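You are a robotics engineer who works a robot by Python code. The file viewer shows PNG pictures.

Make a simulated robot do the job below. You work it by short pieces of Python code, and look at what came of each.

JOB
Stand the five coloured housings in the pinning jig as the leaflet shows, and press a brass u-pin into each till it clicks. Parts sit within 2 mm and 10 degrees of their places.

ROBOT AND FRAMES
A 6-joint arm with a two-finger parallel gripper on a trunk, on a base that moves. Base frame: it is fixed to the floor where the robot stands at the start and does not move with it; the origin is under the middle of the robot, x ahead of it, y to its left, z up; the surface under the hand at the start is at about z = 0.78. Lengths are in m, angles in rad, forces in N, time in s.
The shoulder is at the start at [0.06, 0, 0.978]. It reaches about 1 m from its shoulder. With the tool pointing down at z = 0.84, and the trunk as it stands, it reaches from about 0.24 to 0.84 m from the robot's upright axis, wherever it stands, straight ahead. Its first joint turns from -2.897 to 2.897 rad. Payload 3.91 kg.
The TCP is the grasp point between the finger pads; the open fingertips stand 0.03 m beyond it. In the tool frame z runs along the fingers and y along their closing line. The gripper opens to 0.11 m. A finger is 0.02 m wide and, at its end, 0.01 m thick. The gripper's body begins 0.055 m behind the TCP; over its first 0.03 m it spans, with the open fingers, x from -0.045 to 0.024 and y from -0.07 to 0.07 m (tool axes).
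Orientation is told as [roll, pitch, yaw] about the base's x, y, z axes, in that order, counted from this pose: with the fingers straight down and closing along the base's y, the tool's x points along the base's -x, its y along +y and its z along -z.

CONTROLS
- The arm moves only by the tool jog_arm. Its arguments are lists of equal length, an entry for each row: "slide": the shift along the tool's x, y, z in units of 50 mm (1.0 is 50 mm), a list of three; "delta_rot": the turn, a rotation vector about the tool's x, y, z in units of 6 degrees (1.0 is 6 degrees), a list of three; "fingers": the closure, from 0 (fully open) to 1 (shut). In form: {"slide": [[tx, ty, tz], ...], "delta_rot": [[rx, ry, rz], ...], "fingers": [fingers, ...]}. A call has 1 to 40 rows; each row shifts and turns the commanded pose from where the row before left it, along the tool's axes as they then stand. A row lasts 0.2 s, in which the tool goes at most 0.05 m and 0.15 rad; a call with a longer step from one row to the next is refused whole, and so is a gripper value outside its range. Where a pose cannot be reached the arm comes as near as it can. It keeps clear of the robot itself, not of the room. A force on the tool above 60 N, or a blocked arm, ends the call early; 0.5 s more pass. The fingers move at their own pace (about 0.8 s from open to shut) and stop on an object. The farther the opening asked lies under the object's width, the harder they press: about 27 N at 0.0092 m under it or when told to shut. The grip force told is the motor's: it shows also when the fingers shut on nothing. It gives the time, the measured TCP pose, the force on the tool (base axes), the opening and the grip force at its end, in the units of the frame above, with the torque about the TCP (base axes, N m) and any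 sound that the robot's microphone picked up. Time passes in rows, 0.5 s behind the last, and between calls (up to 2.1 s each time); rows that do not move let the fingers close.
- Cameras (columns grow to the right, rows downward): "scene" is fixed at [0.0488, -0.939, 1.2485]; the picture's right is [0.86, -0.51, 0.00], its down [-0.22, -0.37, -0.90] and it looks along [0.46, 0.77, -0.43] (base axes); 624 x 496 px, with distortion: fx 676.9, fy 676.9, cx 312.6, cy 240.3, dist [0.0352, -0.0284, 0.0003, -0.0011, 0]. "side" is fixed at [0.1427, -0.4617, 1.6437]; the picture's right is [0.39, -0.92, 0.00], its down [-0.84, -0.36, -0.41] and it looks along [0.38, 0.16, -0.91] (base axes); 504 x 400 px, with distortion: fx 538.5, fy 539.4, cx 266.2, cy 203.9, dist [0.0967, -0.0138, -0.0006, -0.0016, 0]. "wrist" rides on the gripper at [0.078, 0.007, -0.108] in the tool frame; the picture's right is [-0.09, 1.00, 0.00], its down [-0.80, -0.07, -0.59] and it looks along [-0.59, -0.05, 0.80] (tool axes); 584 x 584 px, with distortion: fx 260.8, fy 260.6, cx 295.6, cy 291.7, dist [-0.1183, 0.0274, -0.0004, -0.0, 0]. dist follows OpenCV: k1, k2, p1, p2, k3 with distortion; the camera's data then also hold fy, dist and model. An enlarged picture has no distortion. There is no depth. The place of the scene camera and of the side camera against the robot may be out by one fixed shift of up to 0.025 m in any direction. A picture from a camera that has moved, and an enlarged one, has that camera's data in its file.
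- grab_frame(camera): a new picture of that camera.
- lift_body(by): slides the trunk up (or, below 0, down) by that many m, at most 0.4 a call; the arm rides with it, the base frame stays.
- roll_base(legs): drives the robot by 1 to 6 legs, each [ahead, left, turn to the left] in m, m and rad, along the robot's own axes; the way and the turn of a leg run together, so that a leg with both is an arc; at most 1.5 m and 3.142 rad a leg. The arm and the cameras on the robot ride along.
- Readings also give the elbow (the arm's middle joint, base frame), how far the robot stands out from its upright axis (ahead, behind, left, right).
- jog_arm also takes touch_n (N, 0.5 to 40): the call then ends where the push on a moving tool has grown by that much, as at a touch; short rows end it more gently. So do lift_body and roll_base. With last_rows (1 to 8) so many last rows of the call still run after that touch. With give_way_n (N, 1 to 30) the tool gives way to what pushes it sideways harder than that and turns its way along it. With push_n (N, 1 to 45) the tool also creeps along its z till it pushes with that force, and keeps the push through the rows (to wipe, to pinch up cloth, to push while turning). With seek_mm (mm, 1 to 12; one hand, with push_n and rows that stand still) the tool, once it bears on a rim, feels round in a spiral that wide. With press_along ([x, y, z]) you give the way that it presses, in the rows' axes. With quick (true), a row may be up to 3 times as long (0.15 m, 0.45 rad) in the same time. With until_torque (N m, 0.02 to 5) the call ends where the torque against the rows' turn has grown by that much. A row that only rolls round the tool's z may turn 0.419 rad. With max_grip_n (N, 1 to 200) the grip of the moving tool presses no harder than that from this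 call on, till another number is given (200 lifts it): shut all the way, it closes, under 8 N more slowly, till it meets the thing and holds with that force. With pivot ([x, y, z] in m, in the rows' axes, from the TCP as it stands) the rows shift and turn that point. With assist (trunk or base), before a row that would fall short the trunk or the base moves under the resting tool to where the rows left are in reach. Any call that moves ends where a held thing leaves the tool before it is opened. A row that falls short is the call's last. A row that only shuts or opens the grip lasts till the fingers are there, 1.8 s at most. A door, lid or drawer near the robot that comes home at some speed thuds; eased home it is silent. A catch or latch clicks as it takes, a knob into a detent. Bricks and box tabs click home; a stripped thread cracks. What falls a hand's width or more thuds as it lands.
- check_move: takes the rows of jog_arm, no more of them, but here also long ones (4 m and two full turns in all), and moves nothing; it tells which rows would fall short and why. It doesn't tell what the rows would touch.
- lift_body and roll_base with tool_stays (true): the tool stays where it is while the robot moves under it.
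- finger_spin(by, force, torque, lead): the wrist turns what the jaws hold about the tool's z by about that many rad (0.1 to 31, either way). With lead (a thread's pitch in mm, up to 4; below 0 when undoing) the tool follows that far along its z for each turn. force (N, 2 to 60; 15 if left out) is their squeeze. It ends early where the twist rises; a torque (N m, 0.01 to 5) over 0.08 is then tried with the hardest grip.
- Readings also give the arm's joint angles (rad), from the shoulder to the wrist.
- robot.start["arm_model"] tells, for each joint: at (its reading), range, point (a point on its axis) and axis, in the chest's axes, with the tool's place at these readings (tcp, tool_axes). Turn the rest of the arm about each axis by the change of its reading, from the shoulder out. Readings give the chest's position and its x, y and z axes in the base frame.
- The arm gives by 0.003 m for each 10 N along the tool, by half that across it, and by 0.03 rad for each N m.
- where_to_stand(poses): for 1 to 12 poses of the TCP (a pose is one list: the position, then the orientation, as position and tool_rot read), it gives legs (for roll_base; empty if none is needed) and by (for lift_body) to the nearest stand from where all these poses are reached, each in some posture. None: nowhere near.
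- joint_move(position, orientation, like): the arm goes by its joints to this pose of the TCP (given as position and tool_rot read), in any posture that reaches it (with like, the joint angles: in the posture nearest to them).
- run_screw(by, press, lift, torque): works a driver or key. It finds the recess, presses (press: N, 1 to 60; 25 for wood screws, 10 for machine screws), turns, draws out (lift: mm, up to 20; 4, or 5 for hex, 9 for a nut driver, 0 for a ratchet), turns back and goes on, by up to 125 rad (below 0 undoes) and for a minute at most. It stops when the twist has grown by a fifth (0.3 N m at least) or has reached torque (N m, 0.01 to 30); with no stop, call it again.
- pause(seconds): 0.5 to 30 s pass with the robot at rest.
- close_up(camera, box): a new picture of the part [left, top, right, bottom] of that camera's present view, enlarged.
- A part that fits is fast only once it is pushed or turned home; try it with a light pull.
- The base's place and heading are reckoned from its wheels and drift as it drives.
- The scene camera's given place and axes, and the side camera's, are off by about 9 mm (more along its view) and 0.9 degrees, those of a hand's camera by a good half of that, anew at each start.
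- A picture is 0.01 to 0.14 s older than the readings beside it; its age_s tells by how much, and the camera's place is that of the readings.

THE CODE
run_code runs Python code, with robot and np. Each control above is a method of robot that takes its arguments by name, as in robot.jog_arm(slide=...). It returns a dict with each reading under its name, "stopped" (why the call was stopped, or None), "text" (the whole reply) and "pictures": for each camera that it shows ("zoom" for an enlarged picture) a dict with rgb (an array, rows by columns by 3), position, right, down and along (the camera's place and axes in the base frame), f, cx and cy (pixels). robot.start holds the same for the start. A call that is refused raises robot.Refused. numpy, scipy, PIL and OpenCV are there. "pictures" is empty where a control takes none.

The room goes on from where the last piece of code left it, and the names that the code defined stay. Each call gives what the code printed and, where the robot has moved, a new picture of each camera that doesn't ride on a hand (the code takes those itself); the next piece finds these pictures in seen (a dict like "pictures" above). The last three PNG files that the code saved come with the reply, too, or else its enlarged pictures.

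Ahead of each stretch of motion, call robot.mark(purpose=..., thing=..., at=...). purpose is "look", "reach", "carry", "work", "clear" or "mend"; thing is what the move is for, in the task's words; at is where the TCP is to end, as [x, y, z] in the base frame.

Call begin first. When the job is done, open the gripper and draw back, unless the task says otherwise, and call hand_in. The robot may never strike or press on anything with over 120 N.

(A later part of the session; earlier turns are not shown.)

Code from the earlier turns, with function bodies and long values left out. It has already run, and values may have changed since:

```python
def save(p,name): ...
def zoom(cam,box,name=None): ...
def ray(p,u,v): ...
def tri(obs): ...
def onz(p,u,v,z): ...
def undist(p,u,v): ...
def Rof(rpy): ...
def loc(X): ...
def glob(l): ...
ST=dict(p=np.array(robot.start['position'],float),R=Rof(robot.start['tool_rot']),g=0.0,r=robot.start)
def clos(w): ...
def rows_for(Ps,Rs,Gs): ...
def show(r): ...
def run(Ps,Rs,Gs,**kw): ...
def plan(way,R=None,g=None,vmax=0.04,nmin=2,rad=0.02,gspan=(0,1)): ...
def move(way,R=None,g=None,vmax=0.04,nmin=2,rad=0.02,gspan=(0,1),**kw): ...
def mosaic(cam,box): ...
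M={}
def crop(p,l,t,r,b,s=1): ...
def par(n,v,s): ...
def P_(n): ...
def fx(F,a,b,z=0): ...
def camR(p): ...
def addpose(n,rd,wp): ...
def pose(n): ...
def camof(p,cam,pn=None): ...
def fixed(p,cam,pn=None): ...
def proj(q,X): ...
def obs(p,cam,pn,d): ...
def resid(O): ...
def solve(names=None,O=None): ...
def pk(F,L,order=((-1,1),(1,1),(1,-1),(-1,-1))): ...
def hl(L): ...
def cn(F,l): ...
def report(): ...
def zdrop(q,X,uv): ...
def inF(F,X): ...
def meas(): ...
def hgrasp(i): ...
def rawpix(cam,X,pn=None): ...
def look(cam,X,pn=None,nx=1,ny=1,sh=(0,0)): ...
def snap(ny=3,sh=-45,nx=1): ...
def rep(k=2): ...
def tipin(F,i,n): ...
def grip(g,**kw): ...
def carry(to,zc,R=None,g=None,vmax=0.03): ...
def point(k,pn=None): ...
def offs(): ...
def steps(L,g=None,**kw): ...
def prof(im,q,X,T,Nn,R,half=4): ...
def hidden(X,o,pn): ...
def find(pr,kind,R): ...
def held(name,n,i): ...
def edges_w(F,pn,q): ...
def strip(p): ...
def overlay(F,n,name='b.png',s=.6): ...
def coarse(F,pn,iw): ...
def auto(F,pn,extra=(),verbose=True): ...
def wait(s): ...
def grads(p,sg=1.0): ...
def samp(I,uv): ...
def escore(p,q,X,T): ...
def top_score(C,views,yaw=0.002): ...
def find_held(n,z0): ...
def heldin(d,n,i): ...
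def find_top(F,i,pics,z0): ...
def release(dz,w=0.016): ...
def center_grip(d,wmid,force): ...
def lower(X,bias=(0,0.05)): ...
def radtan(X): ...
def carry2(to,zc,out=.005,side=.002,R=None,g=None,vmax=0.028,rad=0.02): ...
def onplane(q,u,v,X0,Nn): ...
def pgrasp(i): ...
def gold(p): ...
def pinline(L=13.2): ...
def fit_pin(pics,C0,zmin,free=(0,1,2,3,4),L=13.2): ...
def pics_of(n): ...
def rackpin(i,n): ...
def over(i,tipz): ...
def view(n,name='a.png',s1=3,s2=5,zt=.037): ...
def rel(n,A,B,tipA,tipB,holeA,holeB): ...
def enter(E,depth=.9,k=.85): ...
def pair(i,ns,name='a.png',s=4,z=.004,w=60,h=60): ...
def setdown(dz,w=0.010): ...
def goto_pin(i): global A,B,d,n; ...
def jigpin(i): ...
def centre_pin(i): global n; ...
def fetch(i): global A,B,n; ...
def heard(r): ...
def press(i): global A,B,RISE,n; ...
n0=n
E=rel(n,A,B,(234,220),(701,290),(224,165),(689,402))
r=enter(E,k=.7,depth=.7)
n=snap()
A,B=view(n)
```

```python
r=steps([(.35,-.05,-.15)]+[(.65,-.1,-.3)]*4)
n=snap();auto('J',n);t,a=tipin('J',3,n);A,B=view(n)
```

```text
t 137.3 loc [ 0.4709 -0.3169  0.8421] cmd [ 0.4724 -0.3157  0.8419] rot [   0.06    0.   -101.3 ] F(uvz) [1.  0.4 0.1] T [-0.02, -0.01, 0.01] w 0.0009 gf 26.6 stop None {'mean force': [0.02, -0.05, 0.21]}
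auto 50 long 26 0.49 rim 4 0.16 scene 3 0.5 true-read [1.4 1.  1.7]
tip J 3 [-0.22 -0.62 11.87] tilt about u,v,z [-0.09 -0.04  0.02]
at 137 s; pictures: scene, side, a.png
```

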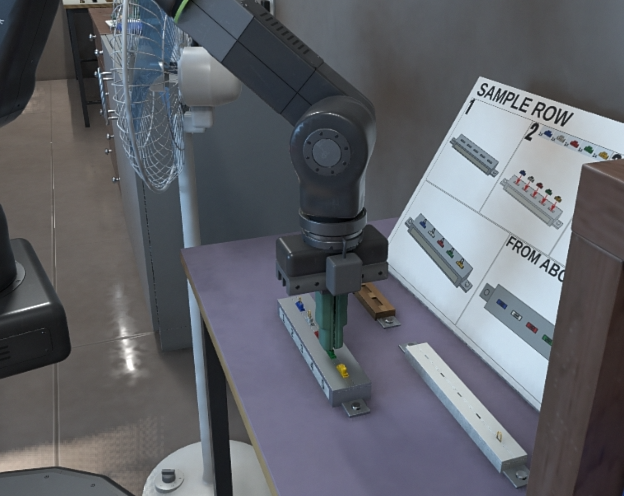

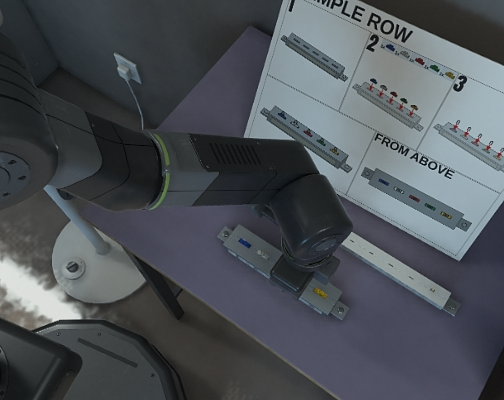

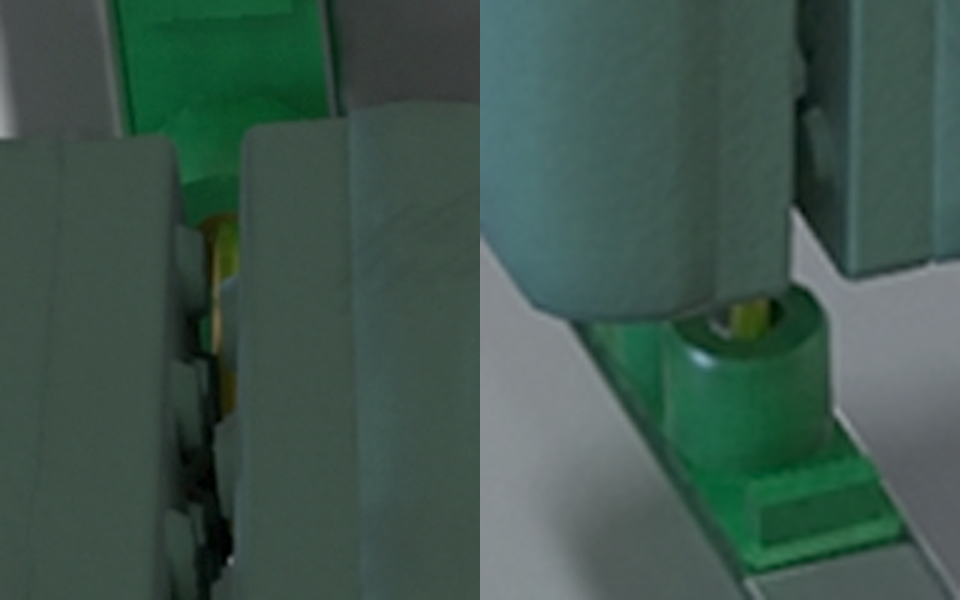

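```python
def press(i,rows=13):
    global n,A,B,RISE
    robot.mark(purpose='work',thing='brass u-pin',at=over(i,8).tolist())
    r=steps([(0,0,-.7*k) for k in range(1,rows+1)],touch_n=12);h=heard(r);print(h)
    n=snap();auto('J',n);t0,_=tipin('J',i,n);n0=n;F=max(0,r['ft_force'][2])
    up=F*.3+1.15 if r['stopped'] else F*.45+1.2
    if r['stopped']: ST['p'][2]=pose(n)[0][2]-F*.0003
    if not any('snap' in x or 'click' in x for x in h): A,B=view(n,zt=.033);return False
    r=steps([(0,0,up*.4),(0,0,up*.8)]+[(0,0,up)]*3);print(heard(r))
    n=snap();auto('J',n);t1,_=tipin('J',i,n);RISE=t1[2]-t0[2];print('rise',RISE);pair(i,[n0,n]);return True
print(press(3))
```

```text
t 140.3 loc [ 0.4725 -0.3165  0.8401] cmd [ 0.4724 -0.3157  0.8328] rot [   0.06    0.   -101.3 ] F(uvz) [0.9 1.1 3.2] T [0.01, -0.01, 0.01] w 0.0009 gf 26.8 stop stopped in row 12: the force on the tool changed by as much as was asked; the commanded pose now lies on the row's line, as far along as the tool got {}
['heard: snap']
auto 51 long 23 0.27 rim 4 0.13 scene 3 0.2 true-read [0.  0.5 0. ]
tip J 3 [-0.04 -0.7   8.23] tilt about u,v,z [-0.09 -0.05 -0.  ]
t 141.4 loc [ 0.4738 -0.3153  0.841 ] cmd [ 0.4724 -0.3157  0.8413] rot [   0.06    0.   -101.3 ] F(uvz) [-0.1 -0.   0.2] T [-0.03, -0.02, -0.03] w 0.0009 gf 27.1 stop None {'mean force': [0.44, 0.18, -0.12]}
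[]
auto 52 long 23 0.47 rim 4 0.37 scene 3 0.5 true-read [-0.9 -0.6  0.5]
tip J 3 [ 0.28 -0.67  9.63] tilt about u,v,z [-0.08  0.01  0.  ]
rise 1.396614748291448
True
at 141 s; pictures: scene, side, a.png
```

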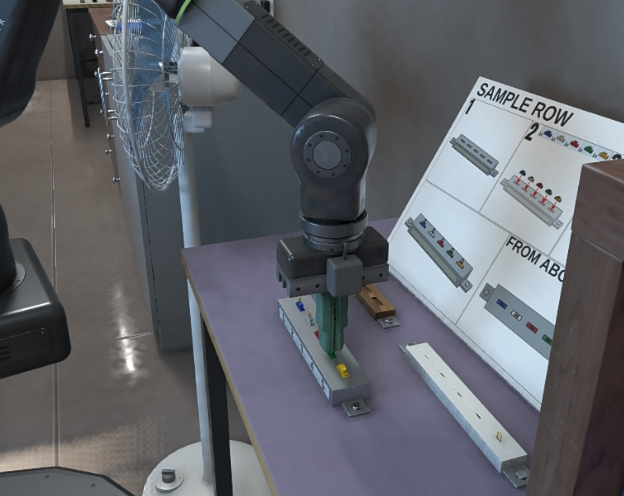

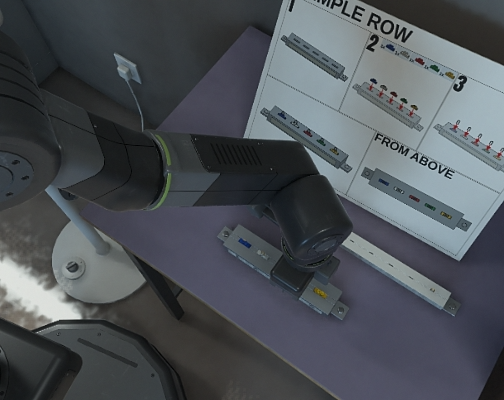

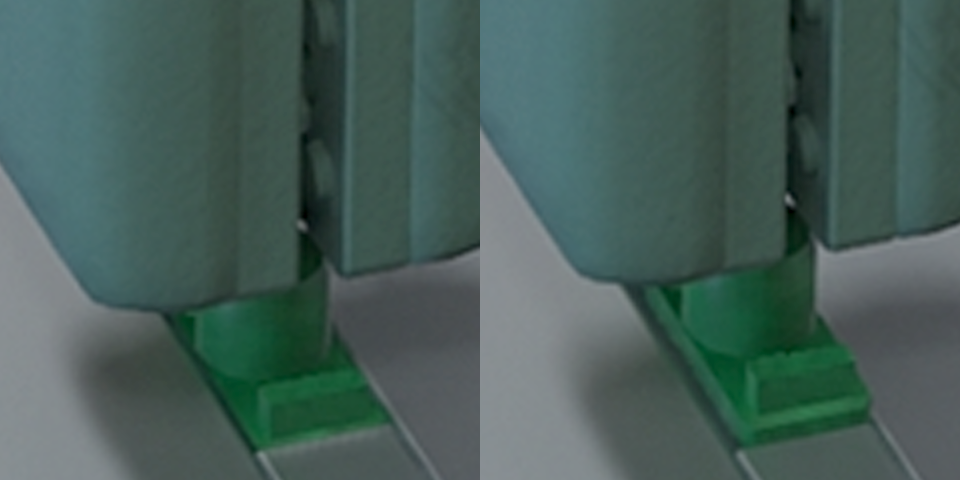

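```python
robot.mark(purpose='clear',thing='brass u-pin',at=over(3,8.4).tolist())
r=setdown(-1.1);assert r['width']>0.008
OFFP=glob([.0004,.0004,-.0013]);OFFJ=glob([-.0001,-.0003,-.0013])
goto_pin(4);jigpin(3)
fetch(4)
```

```text
t 142.7 loc [ 0.4727 -0.3163  0.8403] cmd [ 0.4724 -0.3157  0.8402] rot [  -0.06    0.   -101.3 ] F(uvz) [-0.2  0.5  1.3] T [0.0, 0.02, 0.01] w 0.0091 gf 0.2 stop None {'mean force': [0.21, 0.65, -0.03]}
t 145.8 loc [ 0.5796 -0.4904  0.8288] cmd [ 0.5786 -0.4907  0.8262] rot [  -0.06    0.06 -101.3 ] F(uvz) [ 0.6 -0.7  0.4] T [0.01, 0.02, 0.01] w 0.0091 gf 0.0 stop None {}
t 146.6 loc [ 0.5795 -0.4904  0.829 ] cmd [ 0.5786 -0.4907  0.8262] rot [  -0.06    0.   -101.3 ] F(uvz) [ 0.8 -0.1 -0.2] T [0.02, -0.02, -0.02] w 0.0091 gf 0.2 stop None {'mean force': [-0.26, 0.13, -0.13]}
auto 53 long 26 0.06 rim 9 0.5 scene 6 0.3 true-read [ 0.2 -0.4  0.3]
tip P 4 [1.56 0.32 5.36] tilt about u,v,z [0.07 0.16 0.02]
pin apex [-0.26 -2.3   5.31] tilt [13.4 -1.8] in tool [-2.62 -1.82 30.06]
pin in housing 3 [ 0.03 -0.68 14.52]
tip P 4 [1.56 0.32 5.36] tilt about u,v,z [0.07 0.16 0.02]
t 147.7 loc [ 0.5781 -0.4911  0.8275] cmd [ 0.5773 -0.491   0.8245] rot [  -0.06    0.   -101.3 ] F(uvz) [-0.3  0.5 -0.3] T [0.01, -0.01, 0.0] w 0.0091 gf 0.0 stop None {'mean force': [0.14, -0.43, 0.11]}
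auto 54 long 28 0.02 rim 9 0.51 scene 6 0.6 true-read [-0.3  0.2 -0.6]
tip P 4 [-0.3   0.22  2.97] tilt about u,v,z [0.08 0.11 0.01]
t 148.3 loc [ 0.5779 -0.4911  0.8252] cmd [ 0.5773 -0.491   0.8245] rot [   0.17    0.   -101.3 ] F(uvz) [ 0.2  0.2 -0.2] T [-0.03, -0.01, 0.0] w 0.0004 gf 26.8 stop None {'mean force': [-0.09, -0.13, -0.38]}
t 151.4 loc [ 0.4726 -0.3544  0.8454] cmd [ 0.4725 -0.3518  0.8469] rot [   0.17    0.   -101.3 ] F(uvz) [ 0.2 -0.4 -0.2] T [-0.01, 0.0, -0.02] w 0.0004 gf 26.8 stop None {}
t 152.2 loc [ 0.4727 -0.3545  0.8456] cmd [ 0.4725 -0.3518  0.8469] rot [   0.17    0.   -101.3 ] F(uvz) [ 0.2 -1.   0.1] T [-0.04, 0.0, -0.06] w 0.0004 gf 27.3 stop None {'mean force': [0.07, 0.29, 0.25]}
auto 55 long 26 0.36 rim 4 0.13 scene 4 0.6 true-read [-0.2  1.5  0.9]
tip J 4 [-0.14 -1.82 14.55] tilt about u,v,z [-0.17 -0.05  0.  ]
at 152 s; pictures: scene, side, b.png, a.png
```

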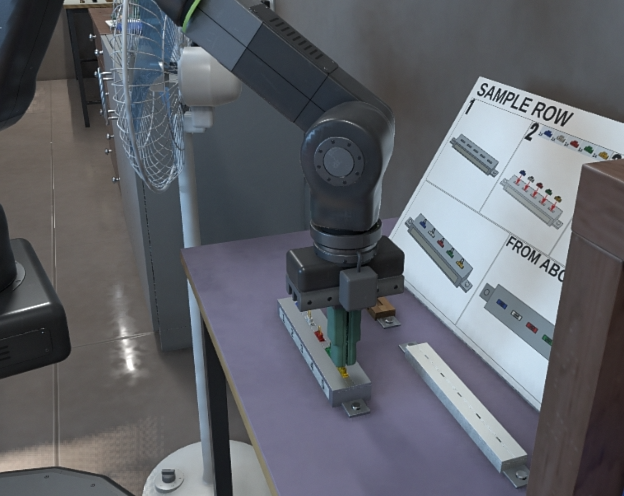

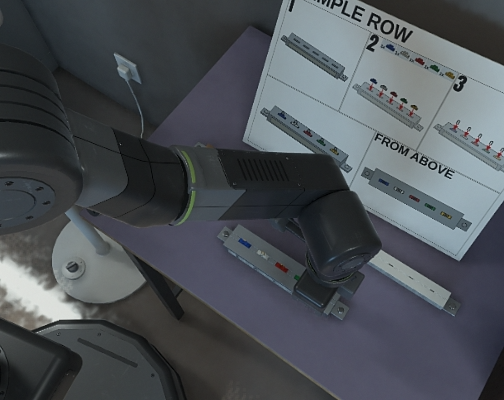

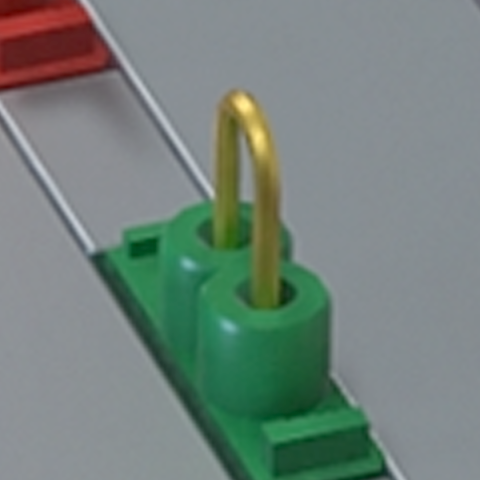

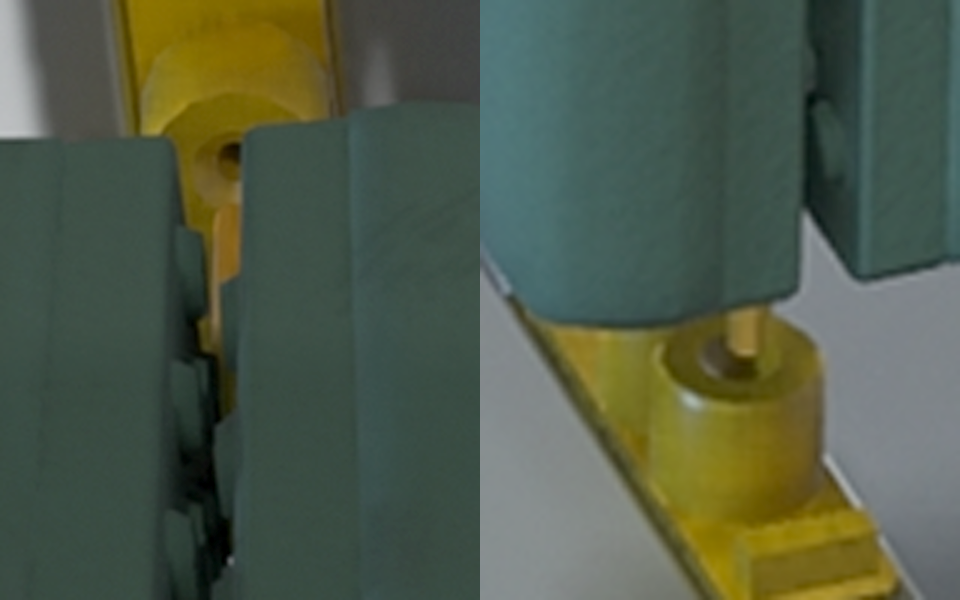

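```python
qb=fixed(B,'scene');dd=proj(qb,fx('J',0,-.072+.00265,.006))[0]-proj(qb,fx('J',0,-.072-.00265,.006))[0];print(dd)
E=rel(n,A,B,(231,218),np.array([744,347])+dd,(236,171),np.array([737,358])+dd)
assert abs(E[:2]).max()<2 and .5<E[2]<3
robot.mark(purpose='work',thing='brass u-pin',at=over(4,8).tolist())
du,dv=-E[0]*.8,-E[1]*.85;h=E[2]
r=steps([(du*.6,dv*.6,0),(du,dv,-.15*h),(du,dv,-.4*h),(du,dv,-.8*h),(du,dv,-h-.4)]+[(du,dv,-h-.9)]*4)
n=snap();auto('J',n);t,a=tipin('J',4,n);A,B=view(n)
```

```text
[-54.3211 -82.3442]
tip-hole [-0.22 -1.07  1.25] miss 0.0 0.1 hole in J [ -0.03 -69.83   5.98] tip in tool [ 2.94 -0.12 37.32]
t 154.1 loc [ 0.473  -0.3518  0.8447] cmd [ 0.4727 -0.3509  0.8448] rot [   0.17    0.   -101.3 ] F(uvz) [ 0.1 -0.5  0.8] T [0.01, -0.01, 0.01] w 0.0004 gf 26.9 stop None {'mean force': [-0.08, 0.0, -0.22]}
auto 56 long 25 0.22 rim 4 0.25 scene 3 0.3 true-read [-0.3 -0.8  0.1]
tip J 4 [ 0.16 -1.28 12.92] tilt about u,v,z [-0.11 -0.09  0.01]
at 154 s; pictures: scene, side, a.png
```

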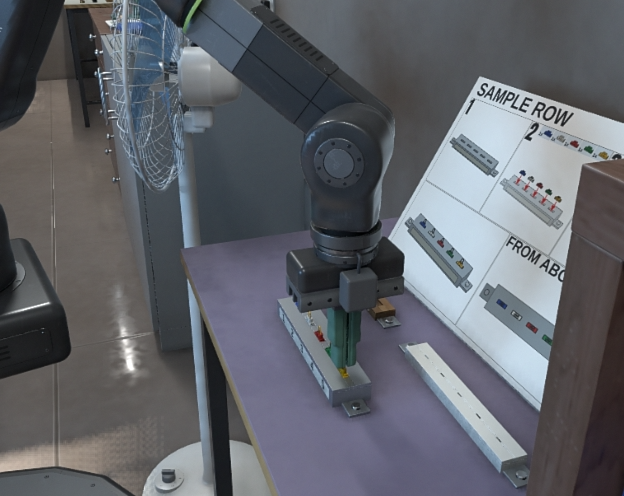

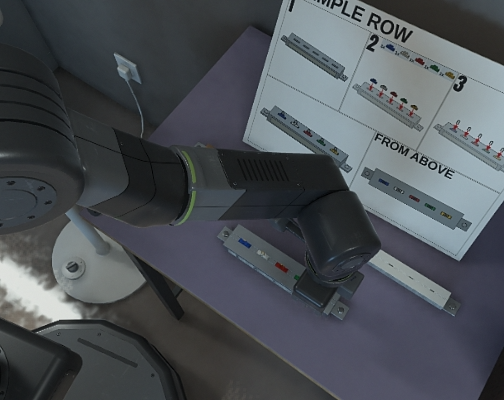

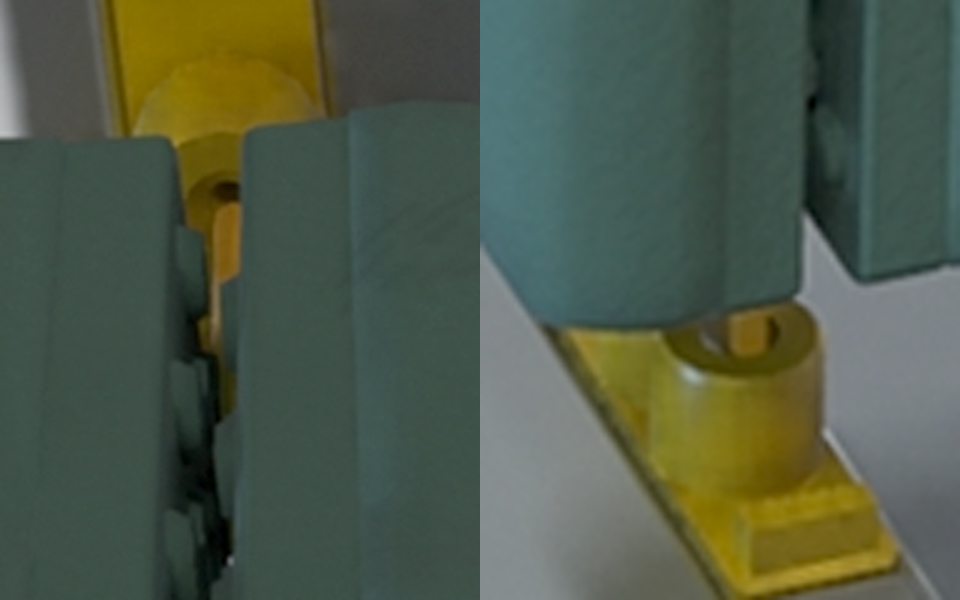

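```python
r=steps([(0,.35,-.2),(-.05,.6,-.6),(-.05,.6,-1.1)]+[(-.05,.6,-1.3)]*3)
n=snap();auto('J',n);t,a=tipin('J',4,n);A,B=view(n)
```

```text
t 155.4 loc [ 0.4745 -0.3523  0.8436] cmd [ 0.4727 -0.3503  0.8435] rot [   0.17    0.   -101.3 ] F(uvz) [ 0.5 -0.4 -0.2] T [-0.01, 0.01, 0.02] w 0.0004 gf 27.1 stop None {'mean force': [0.17, 0.35, -0.29]}
auto 57 long 25 0.28 rim 4 0.13 scene 3 0.2 true-read [-1.   1.3  0.5]
tip J 4 [ 0.77  0.29 12.22] tilt about u,v,z [-0.11 -0.    0.  ]
at 155 s; pictures: scene, side, a.png
```

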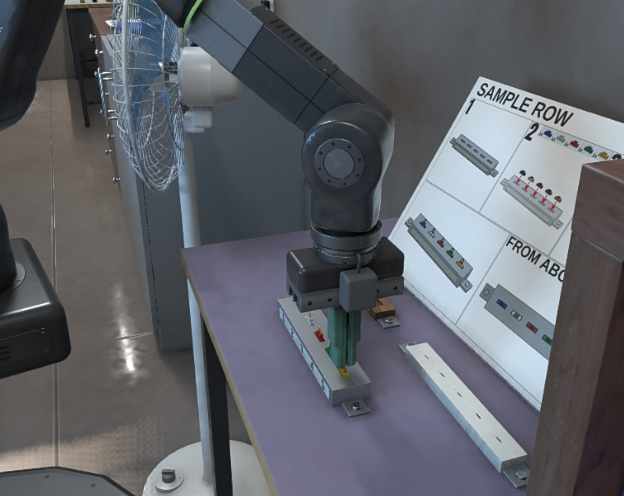

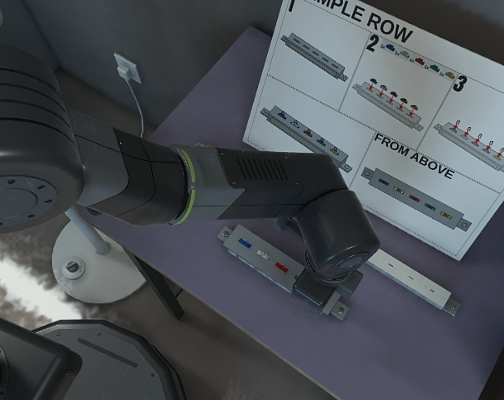

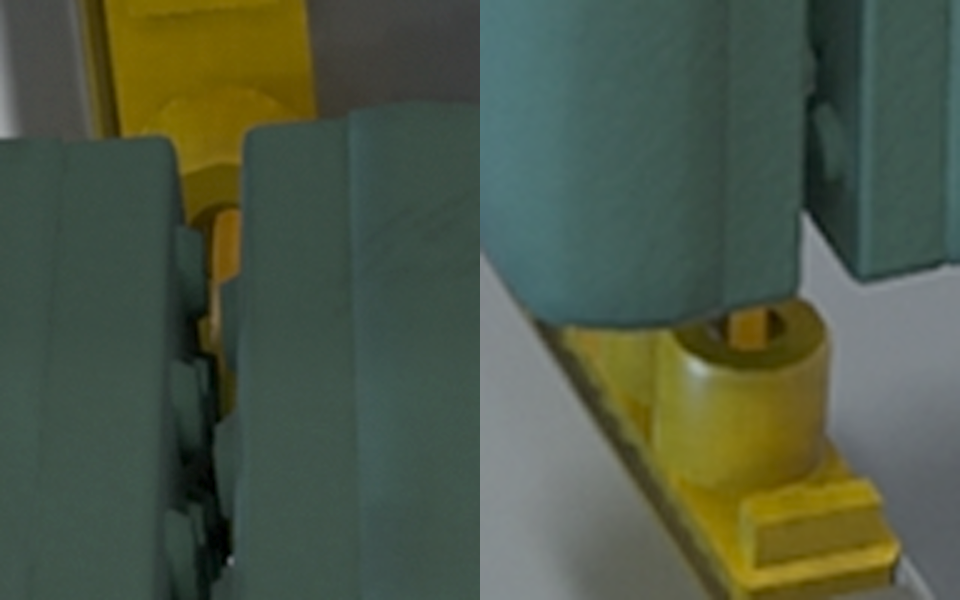

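```python
i=4
r=steps([(-.25,-.2,-.25),(-.45,-.35,-.6)]+[(-.45,-.35,-.5-.7*k) for k in range(1,14)],touch_n=12);h=heard(r);print(h)
n=snap();auto('J',n);t0,_=tipin('J',i,n);n0=n;F=max(0,r['ft_force'][2])
up=F*.3+1.15 if r['stopped'] else F*.45+1.2
if r['stopped']: ST['p'][2]=pose(n)[0][2]-F*.0003
if any('snap' in x for x in h):
    r=steps([(0,0,up*.4),(0,0,up*.8)]+[(0,0,up)]*3);print(heard(r))
    n=snap();auto('J',n);t1,_=tipin('J',i,n);print('rise',t1[2]-t0[2]);pair(i,[n0,n])
else: A,B=view(n,zt=.033)
```

```text
t 158.6 loc [ 0.4716 -0.3509  0.839 ] cmd [ 0.4722 -0.3506  0.8339] rot [   0.29   -0.17 -101.3 ] F(uvz) [-0.4  0.3  8.8] T [0.03, 0.03, 0.03] w 0.0004 gf 26.7 stop None {}
['heard: snap']
auto 58 long 23 0.24 rim 4 0.19 scene 3 0.3 true-read [ 0.7 -0.6  0. ]
tip J 4 [-0.21 -0.27  7.13] tilt about u,v,z [-0.15 -0.28  0.01]
t 159.7 loc [ 0.4721 -0.3509  0.8381] cmd [ 0.4722 -0.3506  0.839 ] rot [   0.17   -0.06 -101.3 ] F(uvz) [0.5 0.3 1.5] T [-0.01, -0.07, -0.02] w 0.0004 gf 27.0 stop None {'mean force': [1.04, 0.62, 0.78]}
[]
auto 59 long 23 0.25 rim 4 0.14 scene 3 0.2 true-read [-0.2 -0.5  1.8]
tip J 4 [-0.56 -0.21  7.98] tilt about u,v,z [-0.12 -0.21  0.  ]
rise 0.8509754324480534
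at 160 s; pictures: scene, side, a.png
```

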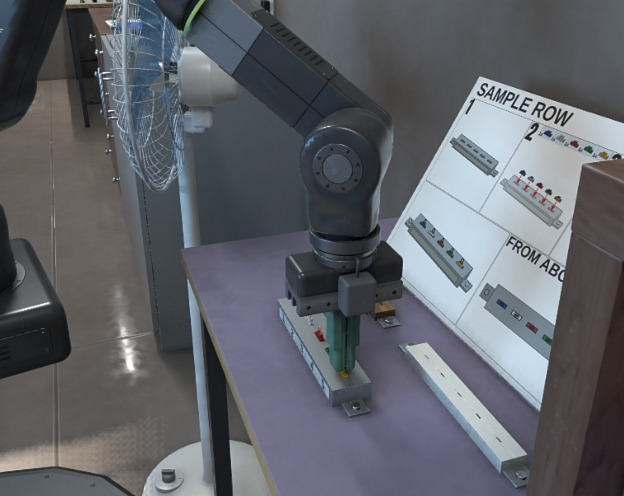

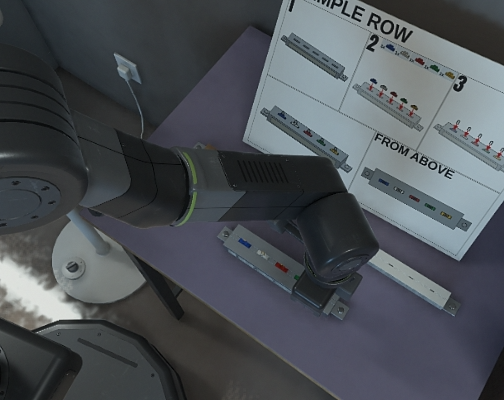

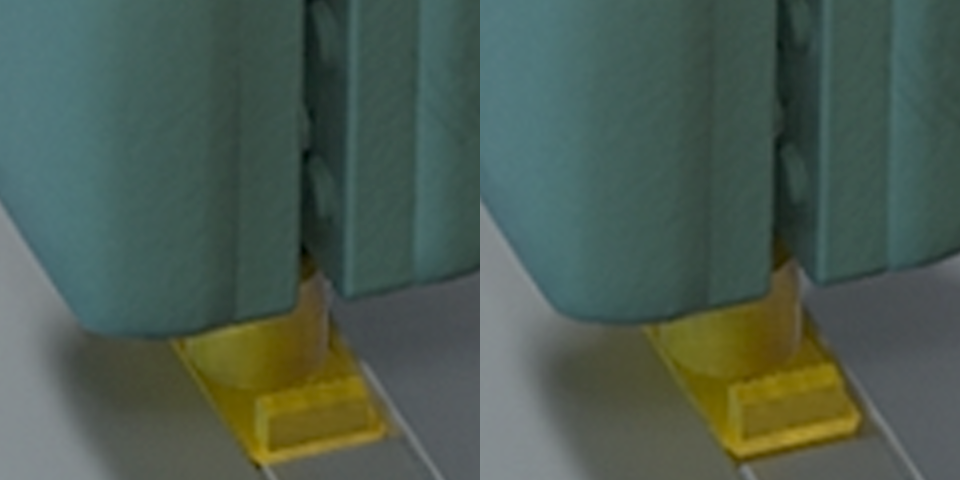

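```python
n0=n
r=steps([(.2,0,.7),(.3,0,1.2)]+[(.3,0,1.3)]*3);print(heard(r))
n=snap();auto('J',n);t,a=tipin('J',4,n);pair(4,[n0,n])
```

```text
t 160.8 loc [ 0.4712 -0.3517  0.8416] cmd [ 0.4725 -0.3506  0.8403] rot [   0.17   -0.06 -101.3 ] F(uvz) [0.  0.  0.6] T [-0.01, 0.01, 0.02] w 0.0004 gf 27.1 stop None {'mean force': [0.35, -0.09, 0.09]}
[]
auto 60 long 26 0.54 rim 4 0.25 scene 3 0.5 true-read [1.  0.1 0.2]
tip J 4 [-0.42 -0.39  9.87] tilt about u,v,z [-0.05 -0.13  0.02]
at 161 s; pictures: scene, side, a.png
```

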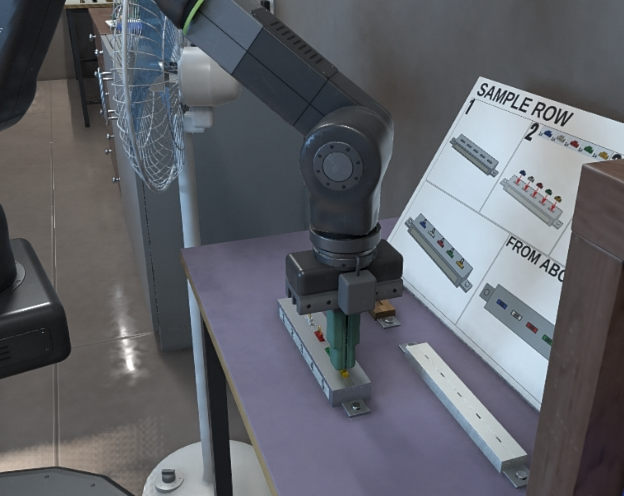

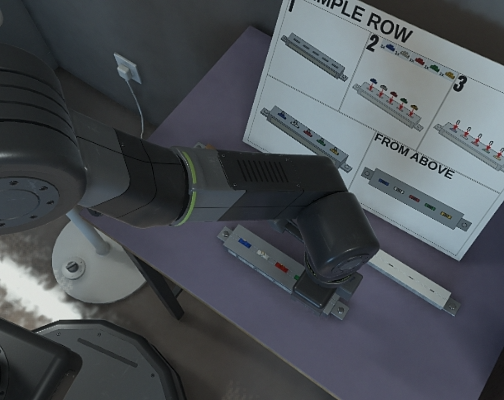

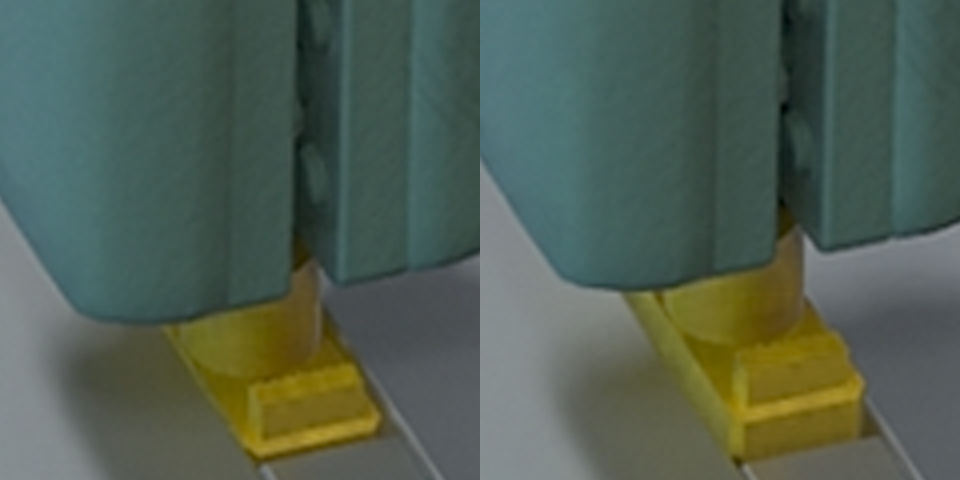

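```python
end=np.array([0.42,-0.27,1.02])
robot.mark(purpose='clear',thing='brass u-pin',at=end.tolist())
r=setdown(-1.6,0.014);assert r['width']>0.011;print(heard(r))
r=move([ST['p']+[0,0,.08],end],None,0.0,vmax=0.04,rad=0.04,gspan=(0.1,1));print(heard(r))
M['scF']=mosaic('scene',[275,285,373,400]);M['sdF']=mosaic('side',[220,220,345,315])
save(crop(M['scF'],0,0,585,640,2),'b.png');save(M['sdF'],'c.png')
pics=[(M['scF'],fixed(M['scF'],'scene')),(M['sdF'],fixed(M['sdF'],'side'))]
for i in range(5):
    print(i,'housing top',np.round(find_top('J',i,pics,.0058),2))
    if i<4:
        C,tl=fit_pin(pics,fx('J',0,(2-i)*.036,.0142),P_('J')[2]+.006);print('  pin',np.round(inF('J',C)-[0,(2-i)*36,0],2),np.round(tl,1))
```

```text
t 162.1 loc [ 0.4726 -0.3509  0.8395] cmd [ 0.4725 -0.3506  0.8387] rot [   0.      0.   -101.24] F(uvz) [ 0.5  0.2 -0.8] T [0.02, -0.01, -0.02] w 0.0144 gf 0.0 stop None {'mean force': [-0.17, 0.04, 0.12]}
[]
t 164.7 loc [ 0.4656 -0.1804  1.0191] cmd [ 0.4654 -0.1808  1.02  ] rot [   0.17   -0.11 -101.3 ] F(uvz) [-0.2  0.2 -0.4] T [-0.03, 0.01, 0.0] w 0.1099 gf 0.1 stop None {}
[]
0 housing top [ 0.01  0.32  5.66 -0.15]
  pin [-0.11  0.11 14.14] [ 0.7 -0.4]
1 housing top [-0.09  0.52  5.76  0.06]
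  pin [ 0.04  0.68 13.94] [-2.3  1. ]
2 housing top [-0.29 -0.15  5.73 -0.02]
  pin [-0.22  0.12 13.92] [-3.8  0.9]
3 housing top [ 0.14 -0.13  5.82  0.03]
  pin [ 0.04 -0.64 14.52] [ 1.3 -0.3]
4 housing top [-0.28  0.49  5.75  0.  ]
at 165 s; pictures: scene, side, b.png, c.png
```

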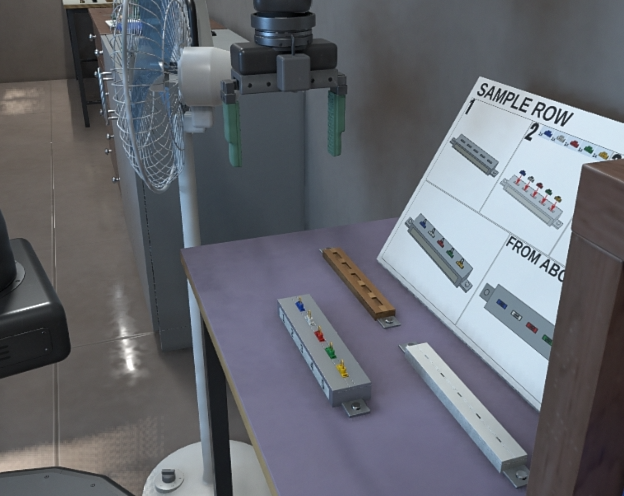

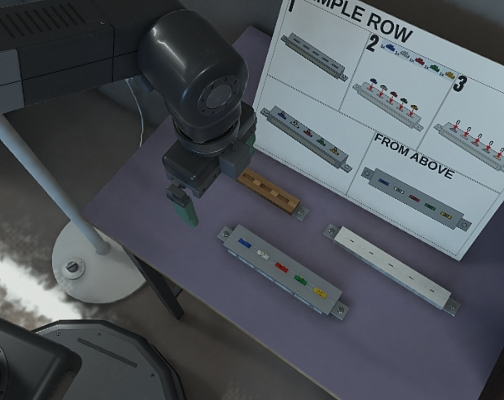

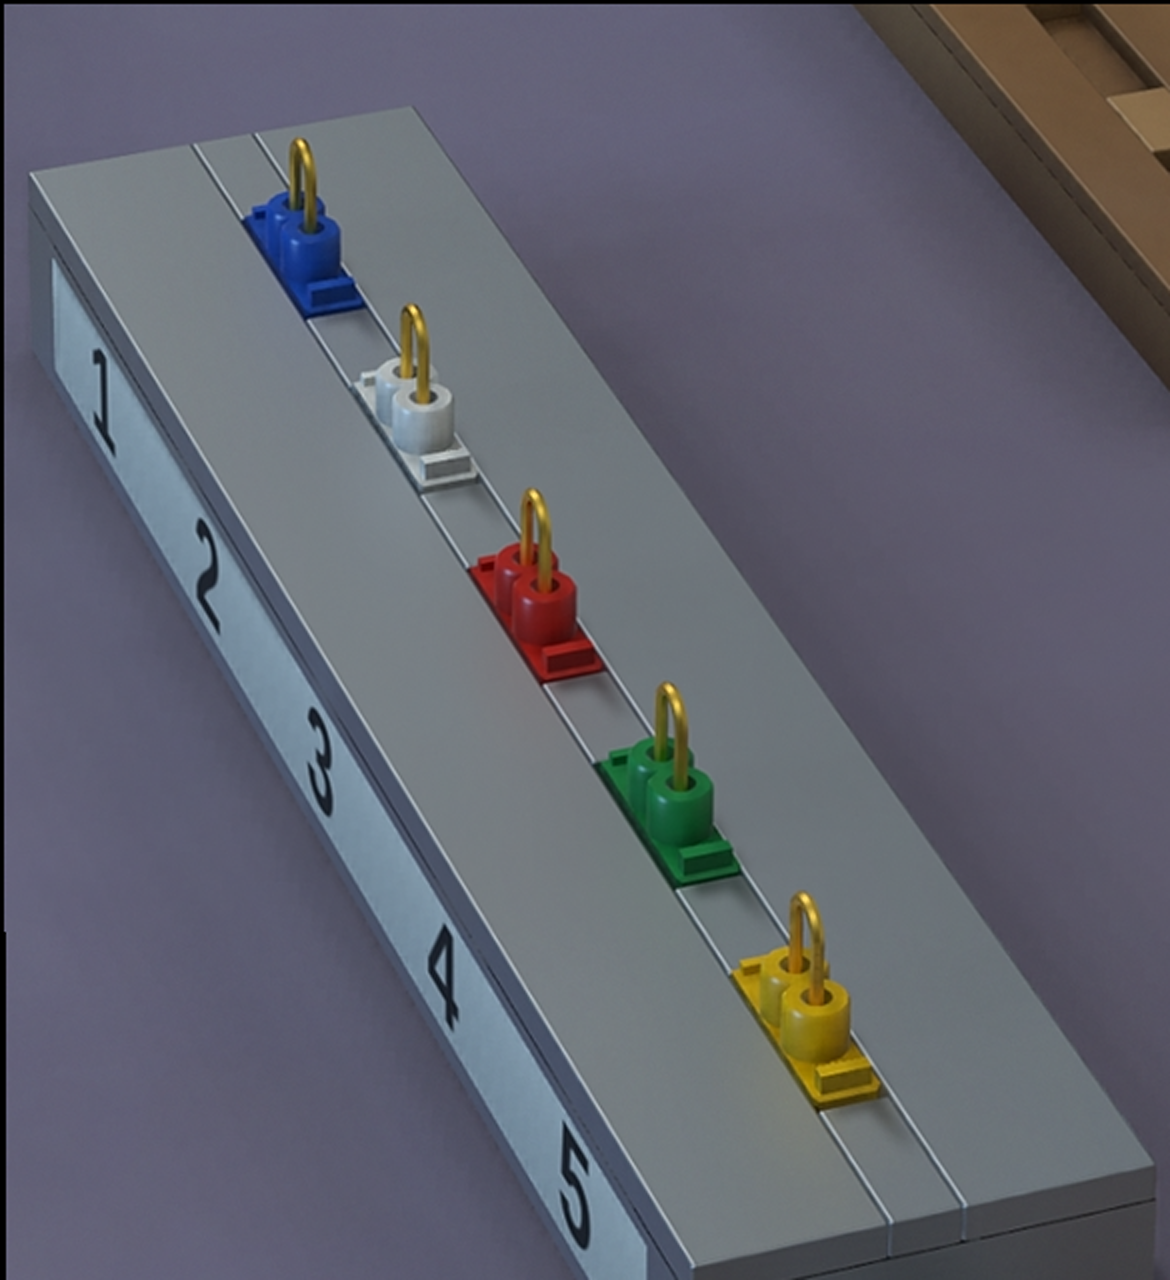

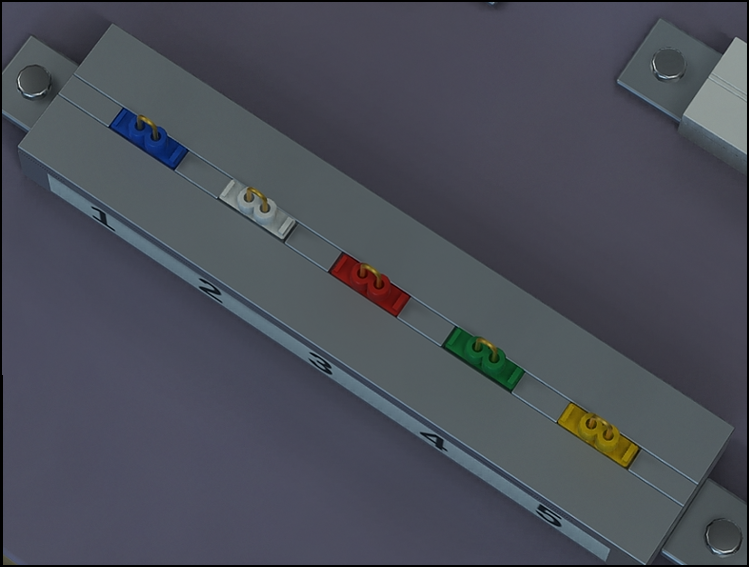

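Request:
hand_in()

```text
Handed in.
```

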